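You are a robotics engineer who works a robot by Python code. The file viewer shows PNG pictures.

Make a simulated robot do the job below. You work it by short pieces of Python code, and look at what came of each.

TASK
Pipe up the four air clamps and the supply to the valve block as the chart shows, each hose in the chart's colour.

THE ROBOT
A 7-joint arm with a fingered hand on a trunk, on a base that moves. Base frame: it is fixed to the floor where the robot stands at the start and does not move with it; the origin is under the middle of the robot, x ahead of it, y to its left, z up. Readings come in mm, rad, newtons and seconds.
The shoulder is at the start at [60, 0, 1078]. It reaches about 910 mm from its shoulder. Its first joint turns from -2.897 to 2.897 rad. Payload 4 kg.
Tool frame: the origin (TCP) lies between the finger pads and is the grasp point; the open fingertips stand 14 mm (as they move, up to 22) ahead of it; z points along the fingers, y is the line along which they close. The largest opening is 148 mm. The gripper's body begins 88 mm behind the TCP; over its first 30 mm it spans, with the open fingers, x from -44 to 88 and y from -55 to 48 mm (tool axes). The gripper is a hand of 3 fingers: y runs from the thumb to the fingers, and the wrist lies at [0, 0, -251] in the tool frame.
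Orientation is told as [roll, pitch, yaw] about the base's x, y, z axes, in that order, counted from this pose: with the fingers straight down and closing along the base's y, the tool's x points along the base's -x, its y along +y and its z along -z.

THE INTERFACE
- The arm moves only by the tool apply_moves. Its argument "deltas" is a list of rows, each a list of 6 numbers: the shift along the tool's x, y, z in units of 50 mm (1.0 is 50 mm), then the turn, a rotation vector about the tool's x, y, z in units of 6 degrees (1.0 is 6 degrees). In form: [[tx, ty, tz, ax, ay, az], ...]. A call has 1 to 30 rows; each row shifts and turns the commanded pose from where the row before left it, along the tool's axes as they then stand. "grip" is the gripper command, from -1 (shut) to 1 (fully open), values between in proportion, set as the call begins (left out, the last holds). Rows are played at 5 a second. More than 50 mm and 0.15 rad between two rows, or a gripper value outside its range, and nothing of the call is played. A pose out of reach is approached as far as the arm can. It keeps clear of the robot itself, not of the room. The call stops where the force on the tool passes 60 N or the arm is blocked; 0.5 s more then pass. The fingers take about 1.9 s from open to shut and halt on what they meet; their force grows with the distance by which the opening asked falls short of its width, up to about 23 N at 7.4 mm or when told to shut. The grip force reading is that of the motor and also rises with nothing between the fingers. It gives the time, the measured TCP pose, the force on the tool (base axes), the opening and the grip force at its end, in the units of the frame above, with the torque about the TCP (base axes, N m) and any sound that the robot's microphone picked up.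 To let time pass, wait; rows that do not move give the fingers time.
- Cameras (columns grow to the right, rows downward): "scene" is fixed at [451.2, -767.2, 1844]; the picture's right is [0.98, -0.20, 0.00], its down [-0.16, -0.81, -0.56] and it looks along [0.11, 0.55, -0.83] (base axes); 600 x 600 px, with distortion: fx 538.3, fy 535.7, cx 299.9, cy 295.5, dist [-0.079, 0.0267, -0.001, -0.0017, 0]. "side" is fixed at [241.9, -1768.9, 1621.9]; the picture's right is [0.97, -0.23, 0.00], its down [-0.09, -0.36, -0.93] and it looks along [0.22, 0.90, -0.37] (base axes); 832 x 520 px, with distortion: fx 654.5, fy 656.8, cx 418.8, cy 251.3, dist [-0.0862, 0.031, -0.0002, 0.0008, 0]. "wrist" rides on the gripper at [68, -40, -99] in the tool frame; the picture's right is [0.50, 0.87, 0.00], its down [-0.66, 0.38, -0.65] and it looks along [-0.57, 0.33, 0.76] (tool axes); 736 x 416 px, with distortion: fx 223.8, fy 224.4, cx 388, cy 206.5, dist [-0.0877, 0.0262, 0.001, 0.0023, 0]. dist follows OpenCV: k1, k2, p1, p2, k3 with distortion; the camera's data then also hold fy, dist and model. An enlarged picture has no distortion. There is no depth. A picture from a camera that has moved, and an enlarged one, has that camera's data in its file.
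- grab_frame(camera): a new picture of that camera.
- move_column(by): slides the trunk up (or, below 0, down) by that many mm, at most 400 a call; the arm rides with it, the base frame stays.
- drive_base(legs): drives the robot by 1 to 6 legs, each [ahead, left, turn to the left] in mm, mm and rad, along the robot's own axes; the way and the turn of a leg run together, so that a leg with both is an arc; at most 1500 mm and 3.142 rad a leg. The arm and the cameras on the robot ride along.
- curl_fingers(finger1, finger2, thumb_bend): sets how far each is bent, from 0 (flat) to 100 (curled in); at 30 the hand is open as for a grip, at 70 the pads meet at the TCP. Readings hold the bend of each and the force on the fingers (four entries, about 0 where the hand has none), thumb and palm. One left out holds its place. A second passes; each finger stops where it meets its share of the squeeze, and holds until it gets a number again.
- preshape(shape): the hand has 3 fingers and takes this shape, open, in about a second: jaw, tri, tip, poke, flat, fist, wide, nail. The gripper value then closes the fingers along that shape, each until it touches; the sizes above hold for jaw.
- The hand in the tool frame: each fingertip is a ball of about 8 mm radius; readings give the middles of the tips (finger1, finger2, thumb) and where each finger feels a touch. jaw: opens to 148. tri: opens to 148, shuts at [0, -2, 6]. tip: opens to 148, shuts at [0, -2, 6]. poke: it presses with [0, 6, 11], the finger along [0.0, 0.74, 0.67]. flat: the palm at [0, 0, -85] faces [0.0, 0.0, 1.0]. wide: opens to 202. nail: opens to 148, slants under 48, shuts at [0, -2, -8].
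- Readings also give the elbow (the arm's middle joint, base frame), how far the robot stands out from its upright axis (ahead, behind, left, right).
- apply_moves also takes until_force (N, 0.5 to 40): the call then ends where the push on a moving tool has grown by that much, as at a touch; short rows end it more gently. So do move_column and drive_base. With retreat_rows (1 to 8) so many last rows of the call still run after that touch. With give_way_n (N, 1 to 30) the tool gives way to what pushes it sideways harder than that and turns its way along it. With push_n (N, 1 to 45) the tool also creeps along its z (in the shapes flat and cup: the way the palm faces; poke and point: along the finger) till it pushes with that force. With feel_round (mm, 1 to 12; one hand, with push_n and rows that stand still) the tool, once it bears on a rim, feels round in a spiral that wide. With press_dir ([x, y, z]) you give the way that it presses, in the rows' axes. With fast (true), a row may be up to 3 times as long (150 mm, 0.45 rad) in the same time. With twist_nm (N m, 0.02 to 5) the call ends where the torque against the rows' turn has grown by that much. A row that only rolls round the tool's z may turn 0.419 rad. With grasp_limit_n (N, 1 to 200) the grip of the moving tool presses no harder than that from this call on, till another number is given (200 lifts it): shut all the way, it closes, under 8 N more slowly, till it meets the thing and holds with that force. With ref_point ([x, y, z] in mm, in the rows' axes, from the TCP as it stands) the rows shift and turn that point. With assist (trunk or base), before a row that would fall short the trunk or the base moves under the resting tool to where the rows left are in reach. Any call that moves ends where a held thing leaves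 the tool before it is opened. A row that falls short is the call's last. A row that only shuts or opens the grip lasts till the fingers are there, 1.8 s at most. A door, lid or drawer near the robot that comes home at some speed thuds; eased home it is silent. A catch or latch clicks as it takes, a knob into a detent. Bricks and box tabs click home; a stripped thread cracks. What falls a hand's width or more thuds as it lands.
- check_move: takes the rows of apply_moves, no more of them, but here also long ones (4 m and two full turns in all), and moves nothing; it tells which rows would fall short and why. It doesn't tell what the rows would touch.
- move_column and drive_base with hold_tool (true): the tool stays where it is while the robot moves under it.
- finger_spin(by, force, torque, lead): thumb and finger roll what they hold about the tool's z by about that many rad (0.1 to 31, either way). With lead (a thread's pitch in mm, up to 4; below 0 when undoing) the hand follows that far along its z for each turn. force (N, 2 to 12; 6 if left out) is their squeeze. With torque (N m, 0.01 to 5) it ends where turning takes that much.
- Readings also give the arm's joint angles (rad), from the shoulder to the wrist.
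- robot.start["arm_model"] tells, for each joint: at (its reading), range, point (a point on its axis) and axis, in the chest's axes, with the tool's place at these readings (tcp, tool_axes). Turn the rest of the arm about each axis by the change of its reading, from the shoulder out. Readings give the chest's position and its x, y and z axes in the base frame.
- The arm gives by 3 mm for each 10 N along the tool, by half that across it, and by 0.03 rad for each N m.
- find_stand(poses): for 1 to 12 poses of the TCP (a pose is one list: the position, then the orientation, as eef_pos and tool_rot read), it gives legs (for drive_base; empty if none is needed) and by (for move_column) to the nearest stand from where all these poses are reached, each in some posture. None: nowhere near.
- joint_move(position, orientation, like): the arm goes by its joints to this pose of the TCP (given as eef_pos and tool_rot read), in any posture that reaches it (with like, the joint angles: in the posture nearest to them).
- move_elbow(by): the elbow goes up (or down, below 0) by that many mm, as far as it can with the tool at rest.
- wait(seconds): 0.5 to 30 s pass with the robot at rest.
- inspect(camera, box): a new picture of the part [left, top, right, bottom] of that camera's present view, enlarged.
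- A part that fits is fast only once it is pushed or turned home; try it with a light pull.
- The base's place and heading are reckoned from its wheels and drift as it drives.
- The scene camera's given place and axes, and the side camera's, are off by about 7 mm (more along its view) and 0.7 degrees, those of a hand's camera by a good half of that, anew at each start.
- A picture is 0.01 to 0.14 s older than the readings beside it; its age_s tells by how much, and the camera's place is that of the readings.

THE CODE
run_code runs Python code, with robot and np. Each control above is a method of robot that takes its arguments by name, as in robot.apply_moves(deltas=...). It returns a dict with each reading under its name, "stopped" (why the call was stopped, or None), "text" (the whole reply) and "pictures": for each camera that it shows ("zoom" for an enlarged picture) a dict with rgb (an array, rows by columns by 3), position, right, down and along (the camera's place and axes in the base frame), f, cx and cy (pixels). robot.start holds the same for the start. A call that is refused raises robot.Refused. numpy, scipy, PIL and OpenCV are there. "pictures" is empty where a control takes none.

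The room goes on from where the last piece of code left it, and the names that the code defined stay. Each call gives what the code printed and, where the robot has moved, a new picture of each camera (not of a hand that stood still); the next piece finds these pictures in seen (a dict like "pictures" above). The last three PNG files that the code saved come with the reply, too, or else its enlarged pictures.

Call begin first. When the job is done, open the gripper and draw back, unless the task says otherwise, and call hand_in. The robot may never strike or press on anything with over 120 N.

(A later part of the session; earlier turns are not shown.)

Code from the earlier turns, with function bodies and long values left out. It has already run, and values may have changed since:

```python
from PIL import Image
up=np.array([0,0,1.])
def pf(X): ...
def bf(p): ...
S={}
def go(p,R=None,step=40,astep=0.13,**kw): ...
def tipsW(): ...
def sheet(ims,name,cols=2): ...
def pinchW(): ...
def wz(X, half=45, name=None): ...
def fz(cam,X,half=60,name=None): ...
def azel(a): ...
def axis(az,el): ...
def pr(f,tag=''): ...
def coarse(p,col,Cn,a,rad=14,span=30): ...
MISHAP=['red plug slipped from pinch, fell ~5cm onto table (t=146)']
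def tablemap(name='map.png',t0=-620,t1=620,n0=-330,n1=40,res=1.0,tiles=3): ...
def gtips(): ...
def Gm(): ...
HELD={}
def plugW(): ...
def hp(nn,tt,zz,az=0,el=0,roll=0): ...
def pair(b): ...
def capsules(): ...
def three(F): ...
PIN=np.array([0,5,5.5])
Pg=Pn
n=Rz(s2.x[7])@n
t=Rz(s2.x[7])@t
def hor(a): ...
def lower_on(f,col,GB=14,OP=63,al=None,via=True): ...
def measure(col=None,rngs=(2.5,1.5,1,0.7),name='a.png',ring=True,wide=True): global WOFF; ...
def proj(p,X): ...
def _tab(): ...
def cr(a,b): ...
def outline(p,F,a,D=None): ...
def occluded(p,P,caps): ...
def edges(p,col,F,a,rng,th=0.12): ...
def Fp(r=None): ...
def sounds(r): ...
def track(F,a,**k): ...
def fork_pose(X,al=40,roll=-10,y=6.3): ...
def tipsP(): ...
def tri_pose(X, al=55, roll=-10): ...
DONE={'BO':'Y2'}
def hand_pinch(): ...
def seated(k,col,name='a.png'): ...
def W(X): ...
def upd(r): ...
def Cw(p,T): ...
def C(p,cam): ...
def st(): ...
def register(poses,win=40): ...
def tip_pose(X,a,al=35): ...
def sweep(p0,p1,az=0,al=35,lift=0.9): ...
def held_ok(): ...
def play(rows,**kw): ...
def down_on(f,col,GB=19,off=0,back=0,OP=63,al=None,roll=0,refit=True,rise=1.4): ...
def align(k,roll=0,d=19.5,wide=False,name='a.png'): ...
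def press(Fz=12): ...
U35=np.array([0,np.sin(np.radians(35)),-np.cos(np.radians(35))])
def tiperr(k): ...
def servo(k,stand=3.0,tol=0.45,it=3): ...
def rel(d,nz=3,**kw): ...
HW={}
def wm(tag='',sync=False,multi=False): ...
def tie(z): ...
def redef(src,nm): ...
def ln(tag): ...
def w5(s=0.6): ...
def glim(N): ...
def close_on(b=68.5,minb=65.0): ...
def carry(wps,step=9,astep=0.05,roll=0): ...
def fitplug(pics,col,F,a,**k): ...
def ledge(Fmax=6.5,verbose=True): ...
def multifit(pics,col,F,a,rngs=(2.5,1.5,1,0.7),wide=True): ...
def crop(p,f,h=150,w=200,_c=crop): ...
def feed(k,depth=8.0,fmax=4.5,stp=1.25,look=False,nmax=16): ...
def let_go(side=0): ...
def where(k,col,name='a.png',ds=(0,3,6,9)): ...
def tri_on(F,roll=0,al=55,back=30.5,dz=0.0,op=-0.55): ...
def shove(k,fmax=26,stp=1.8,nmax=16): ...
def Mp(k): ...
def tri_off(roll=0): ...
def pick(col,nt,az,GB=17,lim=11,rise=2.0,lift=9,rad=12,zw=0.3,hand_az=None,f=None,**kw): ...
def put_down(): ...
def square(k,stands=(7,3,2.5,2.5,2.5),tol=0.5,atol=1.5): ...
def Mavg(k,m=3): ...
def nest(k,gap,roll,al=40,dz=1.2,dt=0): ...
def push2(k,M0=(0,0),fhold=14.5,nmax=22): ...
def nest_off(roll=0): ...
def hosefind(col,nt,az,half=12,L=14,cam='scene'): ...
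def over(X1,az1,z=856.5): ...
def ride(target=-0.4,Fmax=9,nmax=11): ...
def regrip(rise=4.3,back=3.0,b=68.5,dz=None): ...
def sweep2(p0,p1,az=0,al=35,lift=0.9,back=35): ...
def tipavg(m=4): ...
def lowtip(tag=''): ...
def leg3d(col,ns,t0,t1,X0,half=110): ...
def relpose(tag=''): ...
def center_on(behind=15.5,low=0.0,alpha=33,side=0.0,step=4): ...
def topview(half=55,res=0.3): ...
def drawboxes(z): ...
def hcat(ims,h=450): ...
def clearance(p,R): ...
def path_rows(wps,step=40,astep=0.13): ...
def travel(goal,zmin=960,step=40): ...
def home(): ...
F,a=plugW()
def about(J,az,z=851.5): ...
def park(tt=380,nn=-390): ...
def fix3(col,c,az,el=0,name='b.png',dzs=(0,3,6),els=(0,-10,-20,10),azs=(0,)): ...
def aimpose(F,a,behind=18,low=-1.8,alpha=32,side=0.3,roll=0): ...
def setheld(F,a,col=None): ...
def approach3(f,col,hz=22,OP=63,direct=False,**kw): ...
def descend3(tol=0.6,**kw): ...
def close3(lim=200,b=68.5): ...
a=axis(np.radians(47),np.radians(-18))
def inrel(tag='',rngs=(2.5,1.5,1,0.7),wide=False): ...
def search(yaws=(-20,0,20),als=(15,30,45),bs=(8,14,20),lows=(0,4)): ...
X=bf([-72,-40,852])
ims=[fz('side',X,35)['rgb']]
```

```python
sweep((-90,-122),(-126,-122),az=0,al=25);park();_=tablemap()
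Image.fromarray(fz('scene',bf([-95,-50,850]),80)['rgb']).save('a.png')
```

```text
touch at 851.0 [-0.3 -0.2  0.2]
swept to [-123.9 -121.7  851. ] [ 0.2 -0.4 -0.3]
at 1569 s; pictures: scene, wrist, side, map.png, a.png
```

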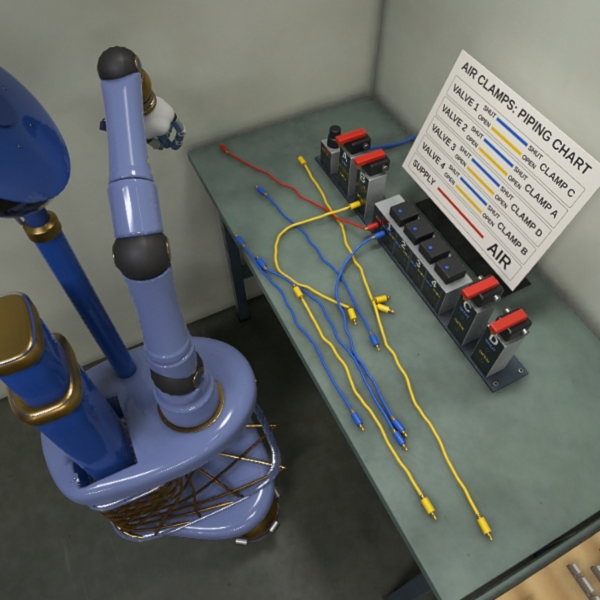

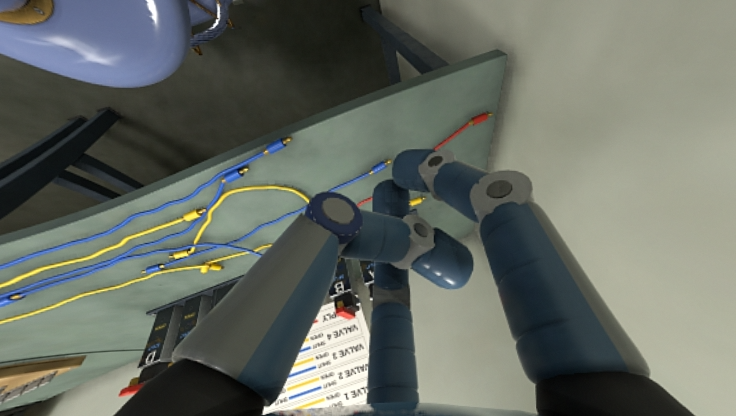

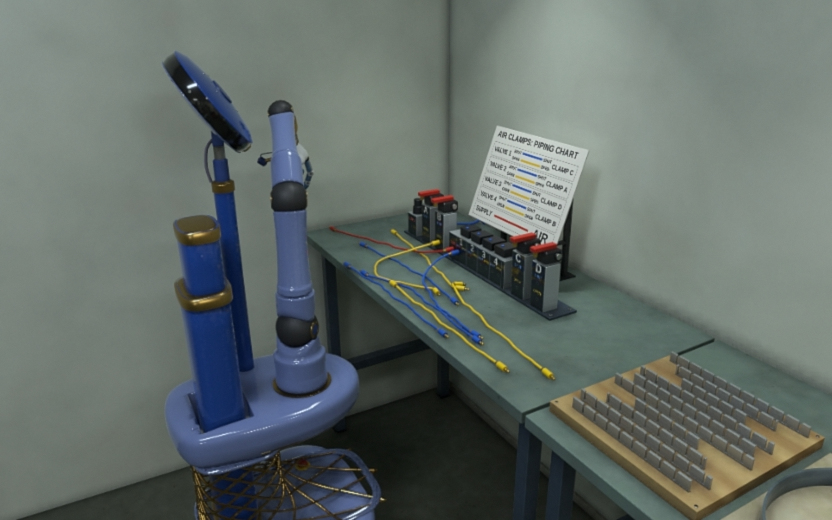

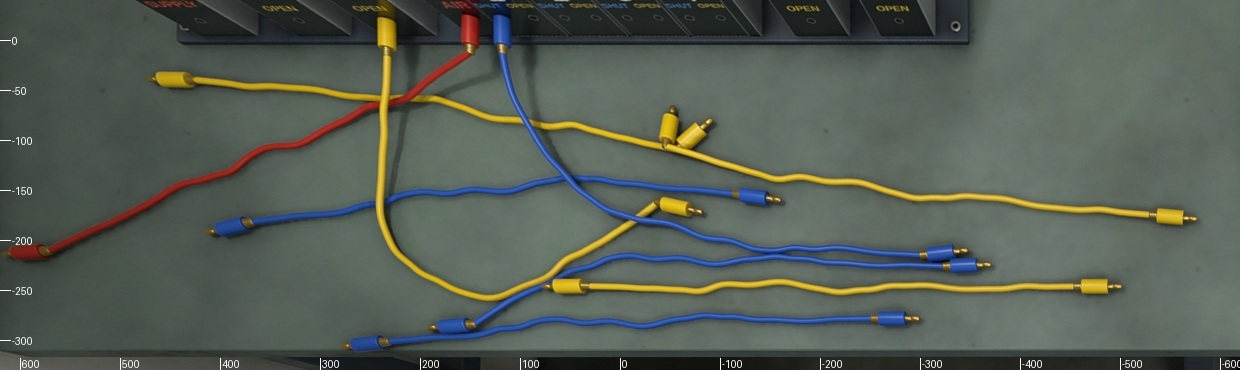

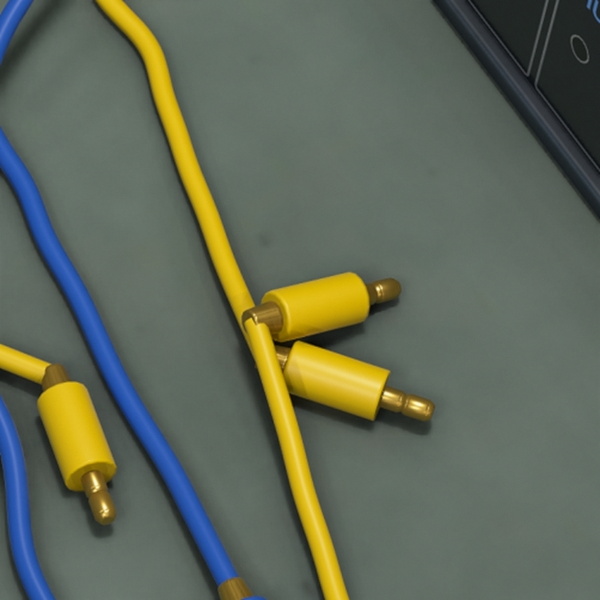

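```python
f=fix3('Y',[-88,-50,848],-7,dzs=(0,3),els=(0,-8));f1R=fix3('Y',[-95,-74,848],-50,name='a.png',dzs=(0,),els=(0,))
X1,az1=hosefind('Y',(-101,-22),-102,half=10,L=10)
def segd(p,a,b):
    d=b-a;s=np.clip((p-a)@d/(d@d),0,1);return np.linalg.norm(p-a-s*d)
def plugsegs(f): return [(f['F']-23*f['a'],f['F']-2*f['a'],7.0),(f['F'],f['F']+12*f['a'],3.0),(f['F']-33*f['a'],f['F']-26*f['a'],4.5)]
def hoseseg(X,az,L=40): a=axis(np.radians(az),0);return [(X-L*a,X+L*a,2.8)]
def tipclear(f,obs,GB,haz,off,half=18,zt=850.6):
    c=f['F']-GB*f['a'];a=axis(np.radians(haz),0);s_=np.cross(up,a);out=[]
    for sg in (1,-1):
        P=[c+off*s_+sg*half*s_+2.5*a,c+sg*14*s_,c+sg*13*s_-3*a];out.append(min(segd(p*[1,1,0]+up*zt,x,y)-r-9 for p in P for x,y,r in obs))
    return np.round(out,1)
obs=plugsegs(f1R)+hoseseg(X1,az1,25)
for GB in (11,14):
    for haz in (-5,5,15,25): print(GB,haz,[tipclear(f,obs,GB,haz,off).tolist() for off in (0,2)])
```

```text
fix3 F [-86.4 -52.3 849.2] az/el [ -2.  -13.1] [32, 25] 48 0.12
   centre [-99.  -51.9 852.1]
fix3 F [-89.3 -82.8 847.5] az/el [-50.9   2.6] [67, 45] 91 0.13
   centre [-97.5 -72.7 846.9]
hose at [-102.   -21.8  844.2] az -103.7 10 res 0.06
11 -5 [[-2.3, -11.4], [-2.3, -11.4]]
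11 5 [[-3.7, -10.6], [-3.7, -10.6]]
11 15 [[-4.7, -9.3], [-4.7, -9.3]]
11 25 [[-5.2, -7.7], [-5.3, -7.7]]
14 -5 [[-4.2, -12.1], [-4.2, -11.8]]
14 5 [[-5.1, -11.7], [-5.1, -11.7]]
14 15 [[-5.4, -10.9], [-5.4, -10.9]]
14 25 [[-5.4, -9.5], [-5.4, -9.5]]
at 1569 s; pictures: b.png, a.png
```

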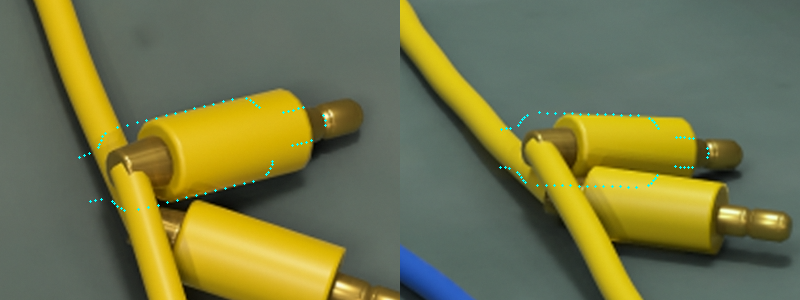

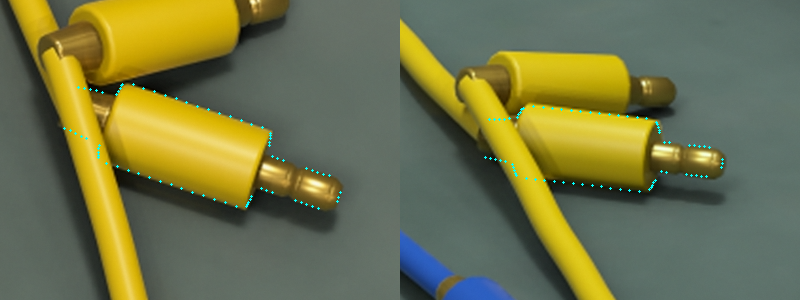

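```python
def fix3(col,c,az,el=0,name='b.png',dzs=(0,3),els=(0,-10),ds=(0,-6,6),azs=(0,),raw=True):
    C0=bf(c);pics=[fz('scene',C0,50),fz('side',C0,42)];cp=capsules();best=None;st_=[]
    for p_ in pics: p_['caps']=cp
    for dz in dzs:
        b=coarse(pics[0],col,C0+up*dz,axis(np.radians(az),0),8,25);st_.append((b[1],azel(b[2])[0]))
    if raw: st_.append((C0,np.radians(az)))
    for c_,a0 in st_:
        for e in els:
            for d in ds:
                a=axis(a0,np.radians(el+e));f=fitplug(pics,col,c_+(13+d)*a,a,rngs=(3,2,1.2,0.8))
                if best is None or f['inl']>best['inl']: best=f
    best['pics']=pics;pr(best,'fix3');print('   centre',pf(best['F']-13*best['a']).round(1))
    if name: sheet([crop(p_,best) for p_ in pics],name,2)
    return best
f=fix3('Y',[-90,-52,850],-7,dzs=(0,),els=(-5,-12))
for GB in (9,12):
    for haz in (-5,10,25): print(GB,haz,[tipclear(f,obs,GB,haz,off).tolist() for off in (0,2)])
```

```text
fix3 F [-78.9 -52.9 847.5] az/el [ -2.  -13.5] [58, 44] 95 0.09
   centre [-91.5 -52.4 850.5]
9 -5 [[5.7, -6.1], [5.7, -6.1]]
9 10 [[2.9, -4.0], [2.9, -4.0]]
9 25 [[0.7, -1.3], [0.6, -1.3]]
12 -5 [[3.0, -8.0], [3.0, -8.0]]
12 10 [[0.4, -6.1], [0.4, -6.1]]
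12 25 [[-1.7, -3.4], [-1.7, -3.4]]
at 1569 s; pictures: b.png
```

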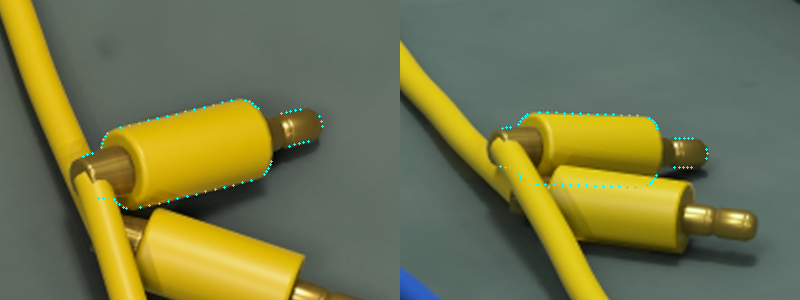

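```python
c0=f['F']-13*f['a'];a=axis(np.radians(15),0)
glim(18);F,a=down_on(dict(F=c0+13*a,a=a),'Y',GB=13,back=-7,al=22,refit=False,rise=1.3)
ims=[wz(pinchW(),36)['rgb'][:,160:576]]
close_on();search(yaws=(-15,0),als=(22,35),bs=(6,10,14),lows=(0,3));ims.append(S['ov'])
rel(up*9,step=3,nz=1);wm('lifted',multi=True,sync=True);ims.append(S['ov']);Image.fromarray(hcat(ims,300)).save('a.png')
```

```text
down [[-84.8, -32.9, 851.7], [-74.6, -68.3, 850.3]] [-0.2 -0.7  1.9] stopped in row 14: t
bend [65.0, 67.0] ff [9.7, 5.7] gap 27.2 tips z [850.3 850.7] F [0.7 0.1 2.6]
   search inl 31 behind 10.7 side 1.7 low 0.0 yaw -11.1 alpha 33.7
   tips [0.9 6.2 7.8] world [-82.4 -51.8 850. ] [  3.5 -11. ]
lifted behind 7.5 side -0.1 low 1.3 yaw -10.4 alpha 38.4 inl 30 gap 28.1 ff [2.6, 2.6] F [0.3 0.4 0.1]
at 1587 s; pictures: scene, wrist, side, a.png
```

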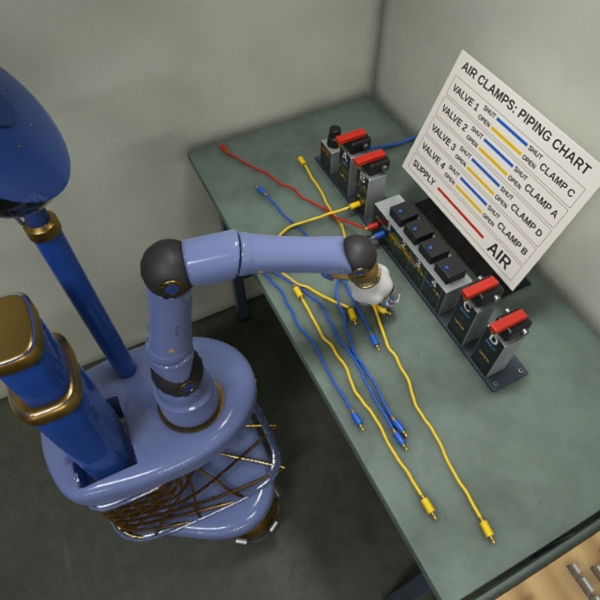

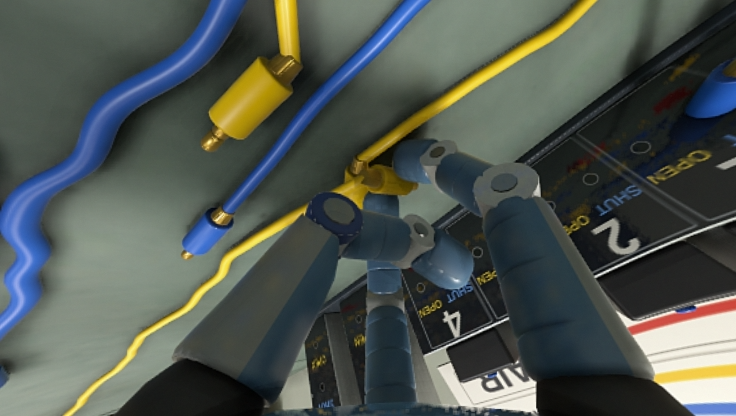

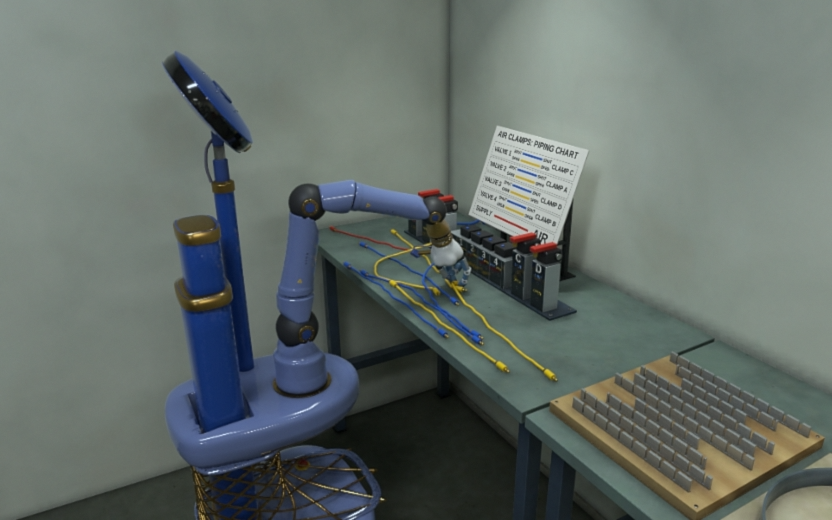

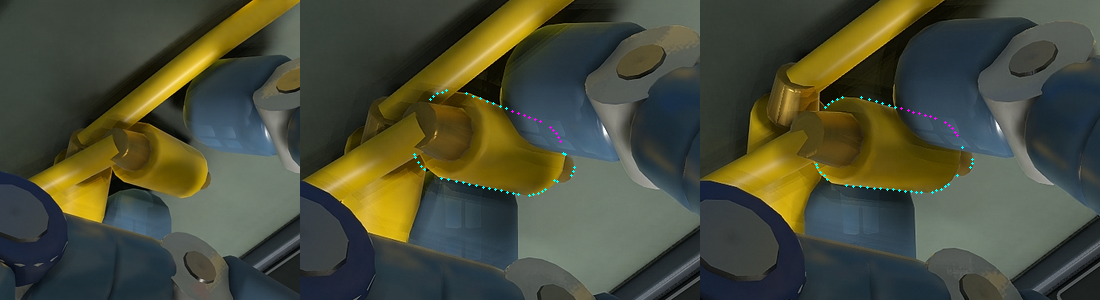

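```python
glim(24);w5(0.5);wm('glim',multi=True,sync=True);Image.fromarray(S['ov']).save('a.png');print(S['r']['bend'])
```

```text
glim behind 10.2 side 0.2 low 5.7 yaw -3.5 alpha 45.5 inl 24 gap 25.4 ff [4.6, 4.4] F [ 0.3 -0.2  0.2]
[67.0, 69.0, 100.0]
at 1589 s; pictures: scene, wrist, side, a.png
```

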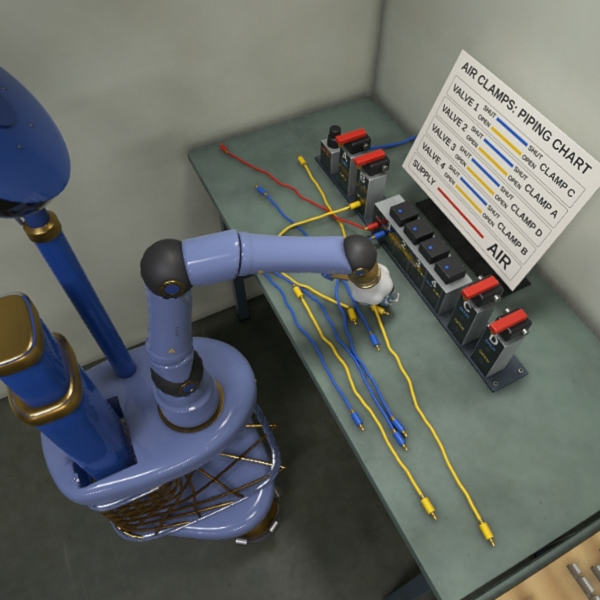

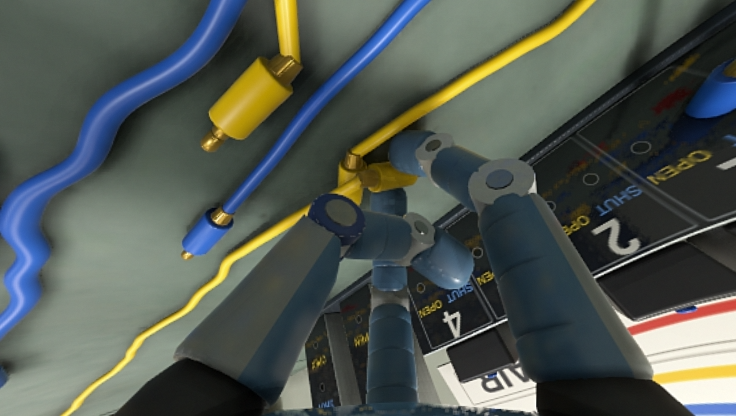

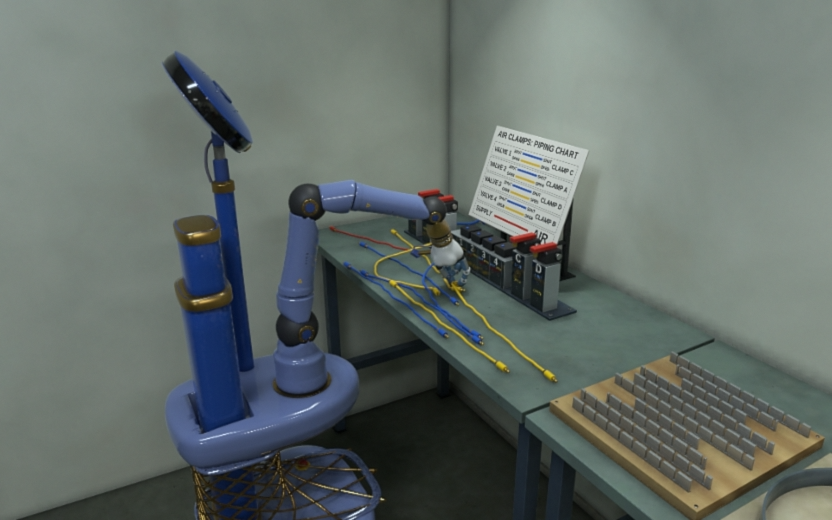

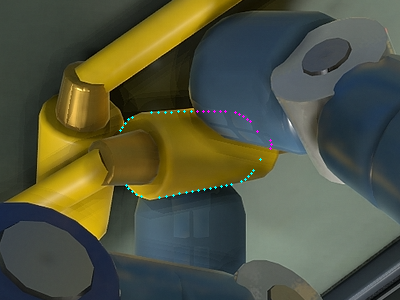

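```python
print(gtips().round(1));search(yaws=(-10,5,20),als=(25,40,55),bs=(6,12),lows=(0,4));ims=[S['ov']];inrel('3cam',wide=True);ims+=[S['ov'],S['ov2'],crop(HELD['pics'][2],HELD['f'])];sheet(ims,'a.png',2)
```

```text
[[ 15.   -0.6   7.6]
 [-10.    3.6   5.7]
 [  0.7  29.3 -37.9]]
   search inl 31 behind 9.3 side 2.8 low 3.9 yaw 9.3 alpha 36.6
   tips [2.5 1.5 6.6] world [-87.6 -48.4 853.3] [ 24.5 -14. ]
   3cam inl 61 [35, 31, 7] behind 9.1 side 2.9 low 3.9 yaw 7.0 alpha 38.3
at 1589 s; pictures: a.png
```

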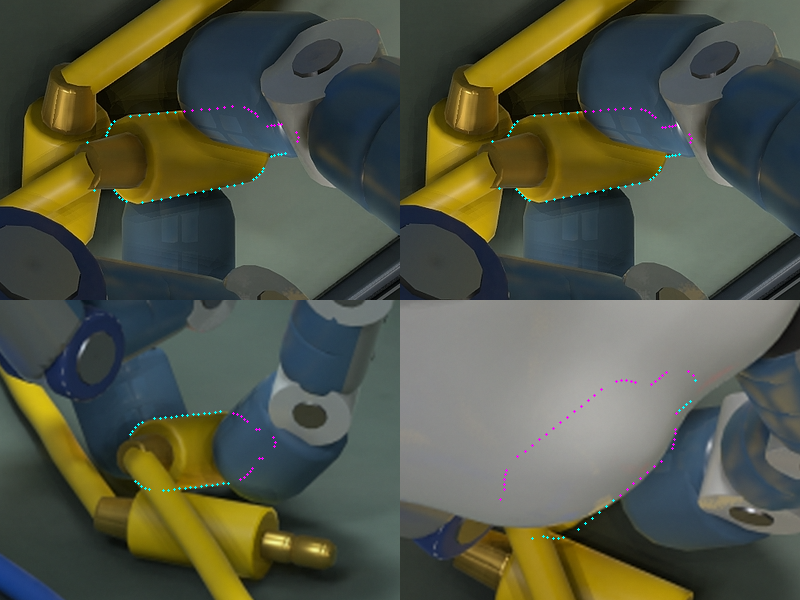

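```python
def wm(tag='',sync=False,multi=False):
    if not HW: HW.update(F=HELD['F'].copy(),a=HELD['a'].copy())
    G=Gm();F=S['p']+G@HW['F'];a=G@HW['a'];z=tie(wz(F-8*a,36));z['cam']='wrist';z['caps']=capsules();c0=F-13*a;g=gtips();cg=g[:2].mean(0);pin=S['p']+G@cg
    s_=np.cross(up,a);s_/=np.linalg.norm(s_);u_=np.cross(a,s_);f=None
    def pri(F_,a_):
        q=G.T@(F_+((pin-F_)@a_)*a_-pin);return [q[0]*0.3,(a_-a)@u_*2,(a_-a)@s_*1.5]
    for da,dz,yw,pt in ([(0,0,0,0),(-4,0,0,0),(4,0,0,0),(0,2,0,0),(0,-2,0,0),(0,0,12,0),(0,0,-12,0),(-4,0,8,-6),(-4,0,-8,0),(0,0,0,10),(0,0,0,-10)] if multi else [(0,0,0,0),(0,0,6,0),(0,0,-6,0)]):
        a2=a+np.tan(np.radians(yw))*s_+np.tan(np.radians(pt))*u_;a2/=np.linalg.norm(a2)
        f_=fitplug([z],HELD['col'],c0+dz*u_+(13+da)*a2,a2,prior=pri,rngs=(2.5,1.5,1,0.7))
        if f is None or f_['inl']>f['inl']: f=f_
    Fg=G.T@(f['F']-S['p']);ag=G.T@f['a'];d=cg-Fg;x=g[0]-g[1];x/=np.linalg.norm(x);u=np.cross(ag,x);u/=np.linalg.norm(u)
    S['wm']=dict(behind=-d@ag,above=d@u,yaw=np.degrees(np.arcsin(ag[0])),alpha=np.degrees(np.arctan2(ag[2],ag[1])),inl=f['inl'])
    print(tag,'behind %.1f above %.1f yaw %.1f alpha %.1f inl %d'%tuple(S['wm'].values()),'c',cg.round(0),'gap %.1f'%np.linalg.norm(g[0]-g[1]),'ff',S['r']['finger forces'][:2],'F',Fp().round(1))
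    if f['inl']>=15:
        HW.update(F=Fg,a=ag)
        if sync: HELD.update(F=Fg.copy(),a=ag.copy())
    S['ov']=crop(z,f);return f
def carry(wps,step=9,astep=0.05,roll=0,look=True):
    P_=[hp(w[0],w[1],w[2],w[3],0,w[4] if len(w)>4 else roll) for w in wps]
    tx=robot.check_move(deltas=path_rows(P_,step=150,astep=0.4))['text']
    if 'every row' not in tx: raise RuntimeError(tx)
    for w in wps:
        r=go(*hp(w[0],w[1],w[2],w[3],0,w[4] if len(w)>4 else roll),step=step,astep=astep);g=gtips()
        if r['stopped']: raise RuntimeError(r['stopped'])
        if min(r['finger forces'][:2])<1.5 or np.linalg.norm(g[0]-g[1])<20: raise RuntimeError('lost it')
        if look: wm(str([round(float(x)) for x in w]),sync=True)
carry([(-82,-44,880,15),(-62,10,888,5,6),(-42,56,886,0,12),(-27,60,884,0,12)])
measure();print(tiperr('1O'))
```

```text
[-82, -44, 880, 15] behind 10.4 above 0.2 yaw 7.5 alpha 36.7 inl 38 c [2. 2. 7.] gap 25.4 ff [4.5, 4.4] F [-0.3  0.1 -0.5]
[-62, 10, 888, 5, 6] behind 10.4 above 0.2 yaw 7.3 alpha 36.4 inl 39 c [2. 2. 7.] gap 25.4 ff [4.5, 4.4] F [ 0.3 -0.4 -0.9]
[-42, 56, 886, 0, 12] behind 10.5 above 0.4 yaw 6.5 alpha 36.6 inl 37 c [2. 2. 7.] gap 25.4 ff [4.3, 4.5] F [-0.2 -0.2 -0.3]
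[-27, 60, 884, 0, 12] behind 10.5 above 0.2 yaw 7.9 alpha 36.0 inl 37 c [2. 2. 7.] gap 25.4 ff [4.4, 4.4] F [-0.1 -0.3 -0.1]
held F [-28.4  59.6 884.6] az/el [ 0.3 -0.2] [40, 25, 23] 84 0.1
   tip [-14.4  59.6 884.5] yaw/alpha [ 6.6 36.8] pinch behind 9.8 side -0.2 above 2.5 woff [0.5 0.1 0.8]
[-14.38297872  -0.42288943   0.41988369]
at 1595 s; pictures: scene, wrist, side, a.png
```

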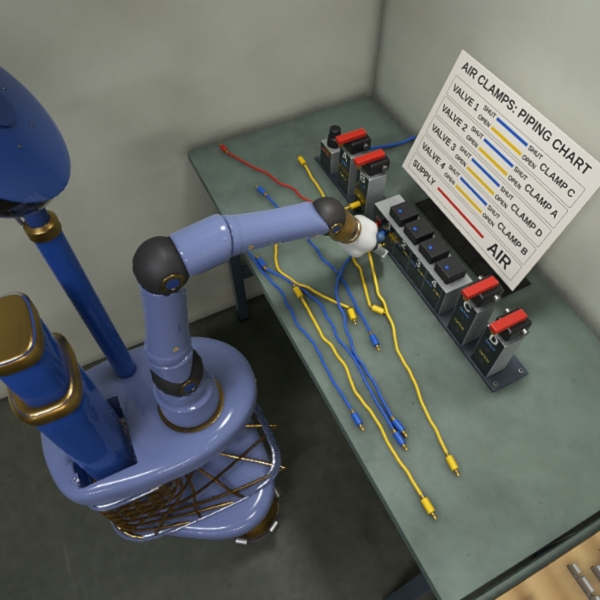

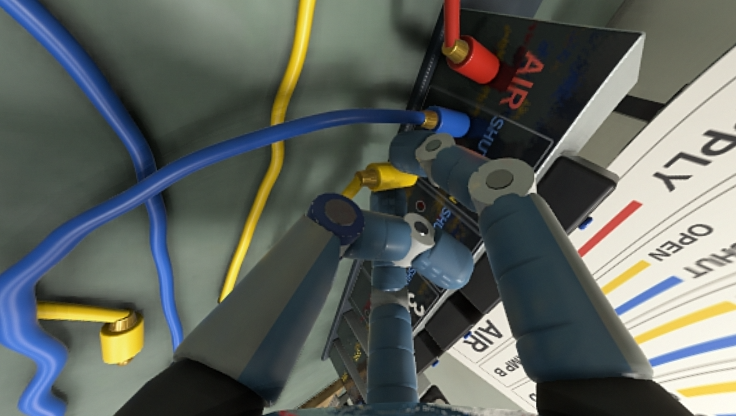

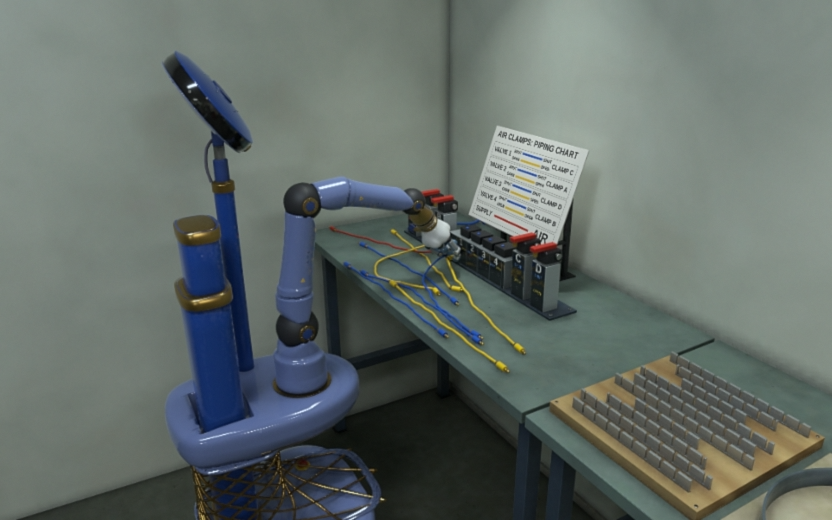

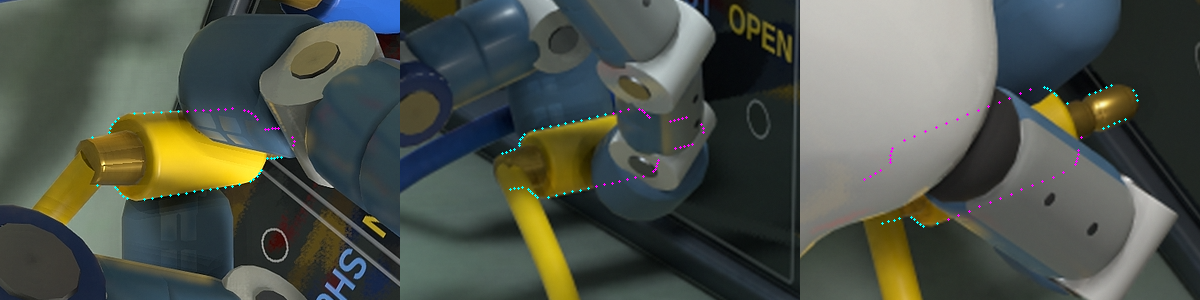

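```python
e=square('1O',stands=(3,2.5,2.5));print(e)
x,Fv=feed('1O',depth=7.5,fmax=4.5)
f=measure(wide=False);print(tiperr('1O').round(1))
```

```text
held F [-17.   60.3 883.8] az/el [0.3 0.3] [40, 27, 22] 82 0.1
   tip [ -3.   60.3 883.8] yaw/alpha [ 6.7 36.4] pinch behind 9.6 side -0.6 above 1.9 woff [0. 0. 0.]
   err [-3.   0.3 -0.3]
[-3.0386263   0.27429062 -0.26789162]
  x -1.8 F [-0.2 -0.2  0.2] ff [4.5, 4.4]
  x -0.5 F [-0.4 -0.2 -0.1] ff [4.6, 4.4]
  x 0.7 F [-0.1 -0.2  0.2] ff [4.5, 4.4]
  x 2.0 F [-0.3 -0.2  0.2] ff [4.4, 4.4]
  x 3.2 F [-0.  -0.2  0.3] ff [4.4, 4.5]
  x 4.5 F [-1.  -0.1  0.2] ff [4.7, 4.4]
  x 5.7 F [-2.1 -0.1  0.1] ff [4.7, 4.5]
  x 7.0 F [-2.7  0.1  0.2] ff [4.8, 4.7]
  x 8.2 F [-3.5  0.2  0.5] ff [4.9, 4.8]
  x 9.5 F [-4.3 -0.1  0.4] ff [5.1, 5.0]
  x 10.7 F [-4.6  0.1  1. ] ff [5.1, 5.3]
held F [ -8.7  60.9 883.2] az/el [-1.8  2.6] [25, 29, 19] 56 0.12
   tip [  5.3  60.5 883.9] yaw/alpha [ 5.  33.6] pinch behind 10.1 side 2.0 above 2.0 woff [0. 0. 0.]
[ 5.3  0.4 -0.3]
at 1610 s; pictures: scene, wrist, side, a.png
```

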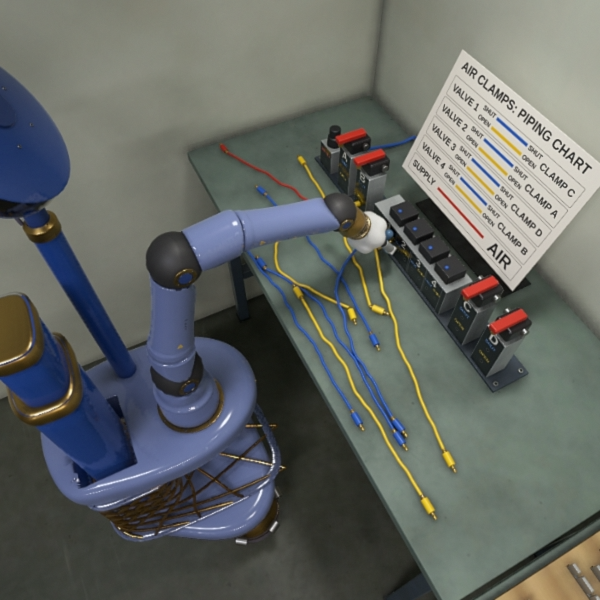

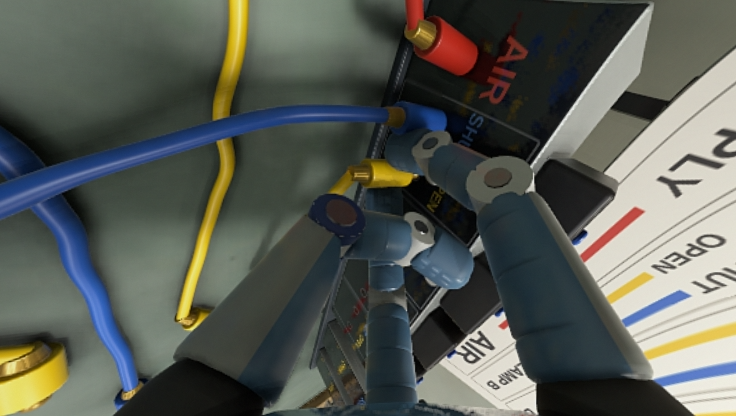

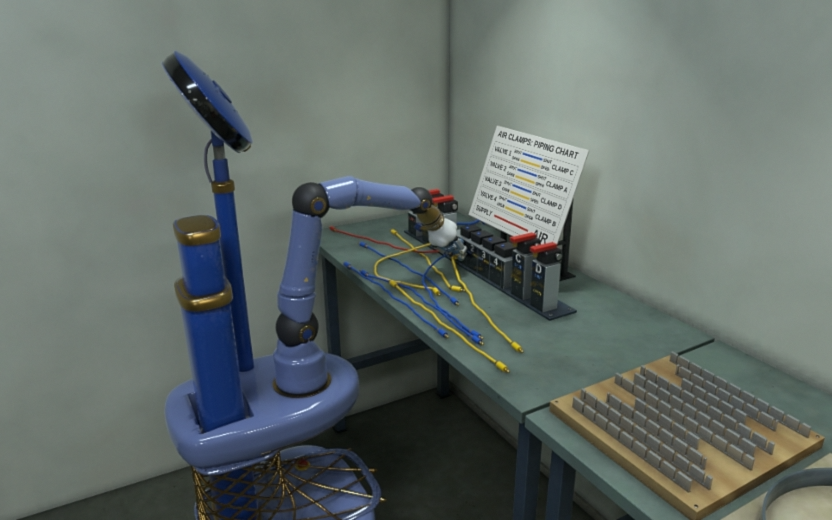

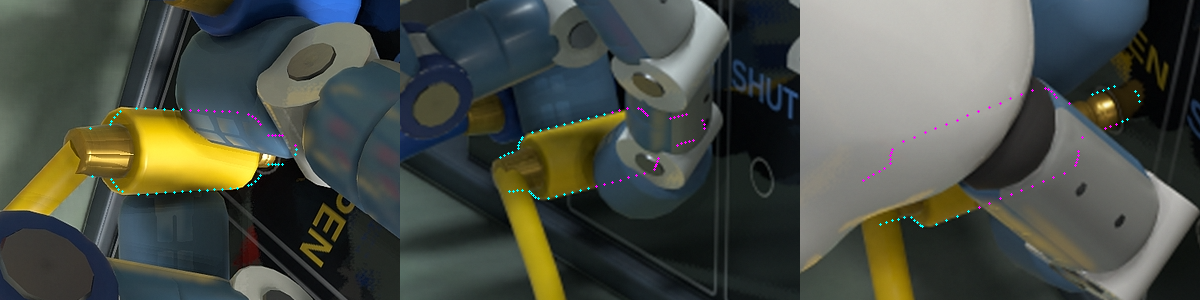

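```python
def measure_in(k,name=None):
    # plug partly in port k: the nipple is held to the port mouth
    F,a=plugW();pics=three(F-8*a);best=None
    def pri(F_,a_):
        q=F_+a_*((Pg[k]-F_)@n/(a_@n))-Pg[k];return [q@t*1.5,q[2]*1.5]
    for d in (0,-2,2):
        f=fitplug(pics,HELD['col'],F+d*a,a,prior=pri,rngs=(2,1.2,0.7),woff=1.0)
        if best is None or f['inl']>best['inl']: best=f
    setheld(best['F'],best['a']);HELD.update(f=best,pics=pics);az,el=np.degrees(azel(best['a']));dep=pf(best['F'])[0]+13.9
    print('   depth %.1f az %.1f el %.1f inl %d'%(dep,az,el,best['inl']),'F',Fp().round(1),'ff',S['r']['finger forces'][:2],'tips',(pf(tipsW()[:2])-pf(Pg[k])).round(0).tolist())
    if name: sheet([crop(p_,best) for p_ in pics],name,3)
    return dep,az,el
def deeper(k,target=8.0,fmax=7.0,nmax=6):
    for i in range(nmax):
        dep,az,el=measure_in(k)
        if dep>=target or min(S['r']['finger forces'][:2])<1.5: break
        lat=np.clip(np.radians([az,el])*26,-1.3,1.3);stp=1.5 if -Fp()[0]<fmax-0.8 else 0
        if stp==0 and np.abs(lat).max()<0.4: break
        rel(n*stp+lat[0]*t+(lat[1]+0.15*stp)*up,nz=3)
    return dep
deeper('1O');measure_in('1O','a.png')
```

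```text
depth 5.1 az -2.6 el 3.5 inl 76 F [-4.3  0.2  0.7] ff [5.1, 5.3] tips [[-19.0, 15.0, 1.0], [-19.0, -9.0, 1.0]]
   depth 7.3 az -1.0 el -1.2 inl 66 F [-3.1  0.   0.3] ff [5.3, 4.9] tips [[-16.0, 12.0, 3.0], [-16.0, -12.0, 2.0]]
   depth 7.8 az 0.7 el 0.6 inl 68 F [-4.   0.6 -0.3] ff [5.4, 4.6] tips [[-16.0, 11.0, 1.0], [-16.0, -13.0, 0.0]]
   depth 8.1 az 0.3 el -2.6 inl 69 F [-5.2  0.4 -0.7] ff [5.3, 4.8] tips [[-14.0, 11.0, 3.0], [-14.0, -12.0, 2.0]]
   depth 8.1 az 0.5 el -2.6 inl 70 F [-5.2  0.4 -0.7] ff [5.3, 4.8] tips [[-14.0, 11.0, 3.0], [-14.0, -12.0, 2.0]]
at 1613 s; pictures: scene, wrist, side, a.png
```

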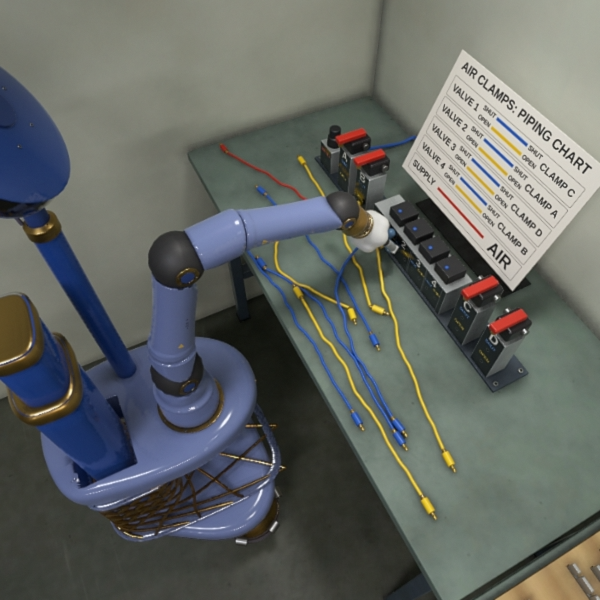

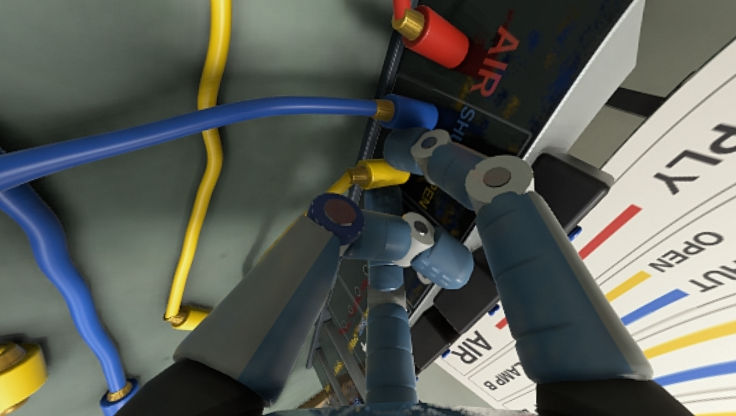

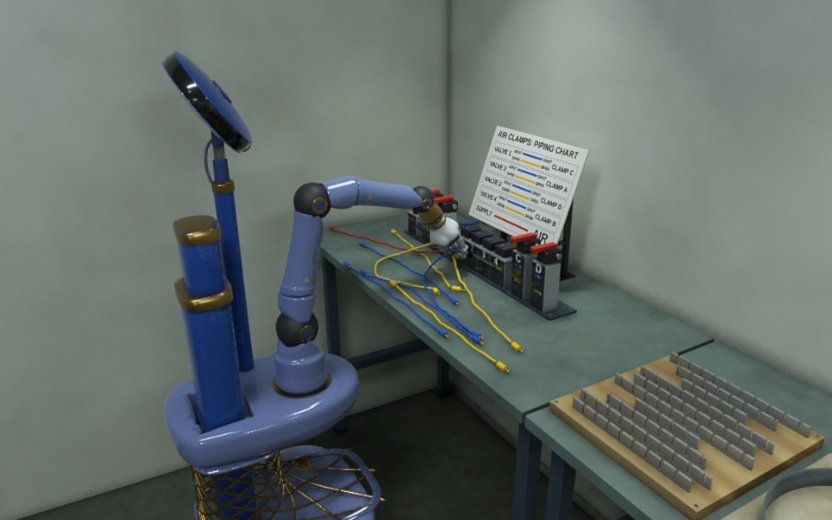

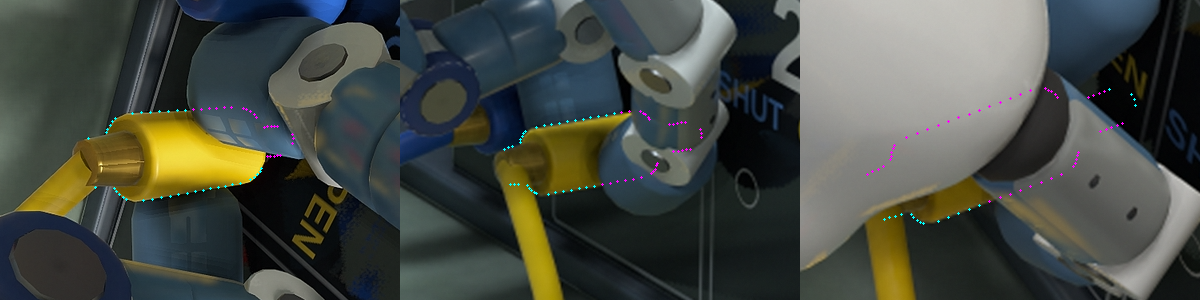

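```python
def unload():
    for i in range(4):
        if Fp()[0]>-1.5: break
        rel(-n*min(2.5,-Fp()[0]*0.7)-up*0.25,nz=3)
    print('unloaded',Fp().round(1))
unload();S['holding']=False;pair(64);glim(200);dep,az,el=measure_in('1O')
F,a=plugW();nest('1O',13.9-dep,12);setheld(F,a);measure_in('1O','a.png')
```

```text
unloaded [-1.   0.5 -0.3]
   depth 8.2 az 1.6 el 1.3 inl 67 F [-0.3  0.   0. ] ff [1.8, 0.0] tips [[-9.0, 11.0, 9.0], [-11.0, -21.0, 3.0]]
nest tips [[-36.9, 8.8, 1.6], [-36.7, -10.5, -1.0]] F [-0.6 -1.2 -0.2] ff [7.6, 7.3]
   depth 8.4 az -2.3 el 2.5 inl 61 F [-0.6 -1.2 -0.2] ff [7.6, 7.3] tips [[-37.0, 9.0, 2.0], [-37.0, -10.0, -1.0]]
at 1622 s; pictures: scene, wrist, side, a.png
```

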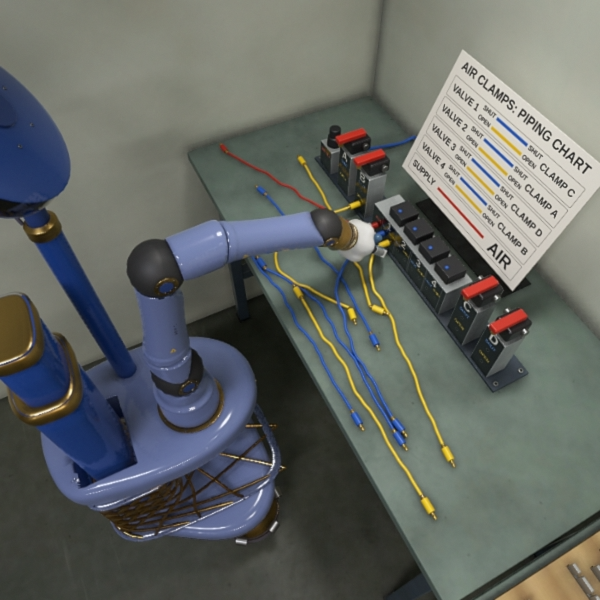

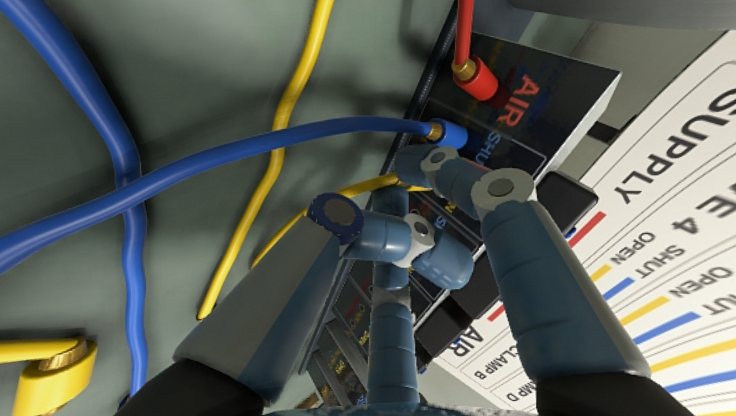

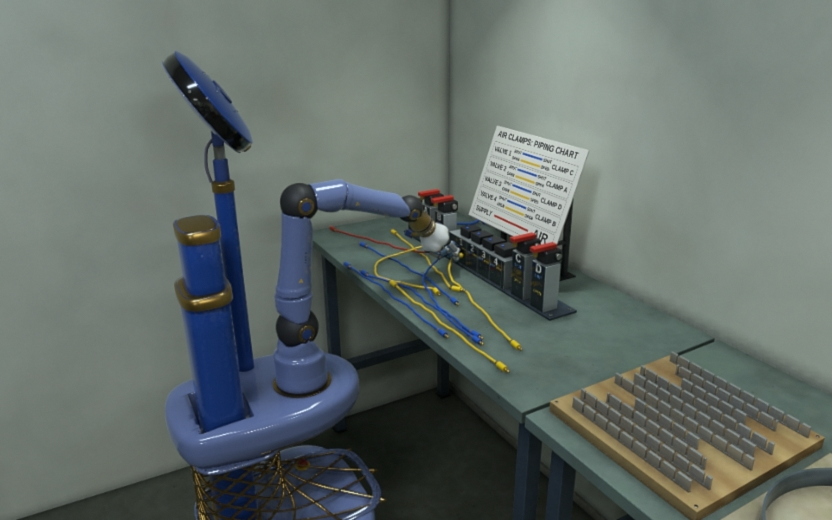

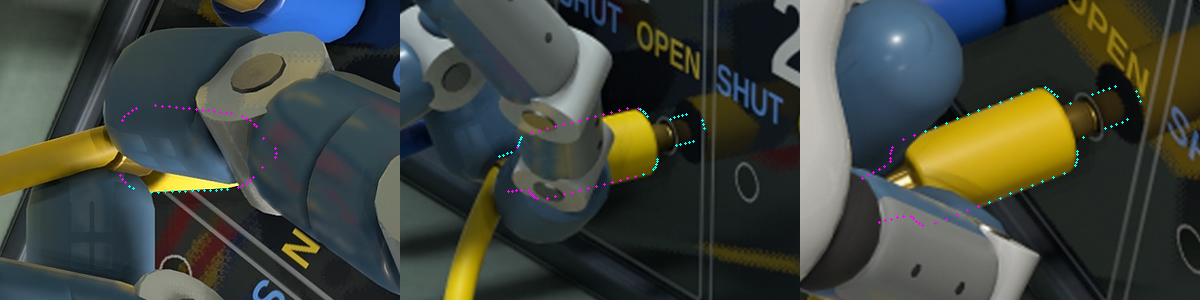

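```python
rel(-t*0.6+up*0.8,nz=2)
ok=push2('1O',M0=np.array([0,0.]));print(ok)
if ok:
    nest_off(12);park();DONE['1O']='Y3';seated('1O','Y');_=tablemap()
else: measure_in('1O','a.png')
```

```text
x 1.8 F [-1.9 -0.6  0.2] Merr [18.  0.] tips [[-37.9, 8.3, 2.3], [-36.5, -11.0, 0.1]] ff [8.3, 8.3]
  x 3.6 F [-4.1 -1.  -0.2] Merr [38. 14.] tips [[-36.9, 9.3, 0.4], [-36.3, -9.0, -2.7]] ff [8.7, 8.9]
  x 5.4 F [-6.9 -0.4 -0.2] Merr [45. 29.] tips [[-35.3, 8.7, 1.6], [-34.5, -11.1, -2.8]] ff [8.8, 7.3]
  x 7.2 F [-9.7  0.  -0.3] Merr [26. 36.] tips [[-35.4, 7.8, 2.6], [-34.2, -11.7, -1.8]] ff [9.8, 7.6]
  x 9.0 F [-8.8 -0.1 -0. ] Merr [21. 26.] tips [[-34.8, 8.8, 3.4], [-35.1, -11.6, -0.2]] ff [9.5, 7.7]
  x 10.8 F [-8.6 -0.2  0.4] Merr [  5. -16.] tips [[-31.7, 9.0, 2.7], [-31.3, -11.1, -1.2]] ff [7.7, 8.2]
  !! heard snap at 1632.9
  x 12.6 F [-8.9 -0.2 -0.2] Merr [16. 19.] tips [[-31.5, 8.6, 3.5], [-31.0, -11.6, -0.4]] ff [8.8, 7.7]
True
1O F [ -0.4  59.8 884.6] az/el [-1.5  1.7] [57, 52] 72 0.24
at 1641 s; pictures: scene, wrist, side, a.png, map.png
```

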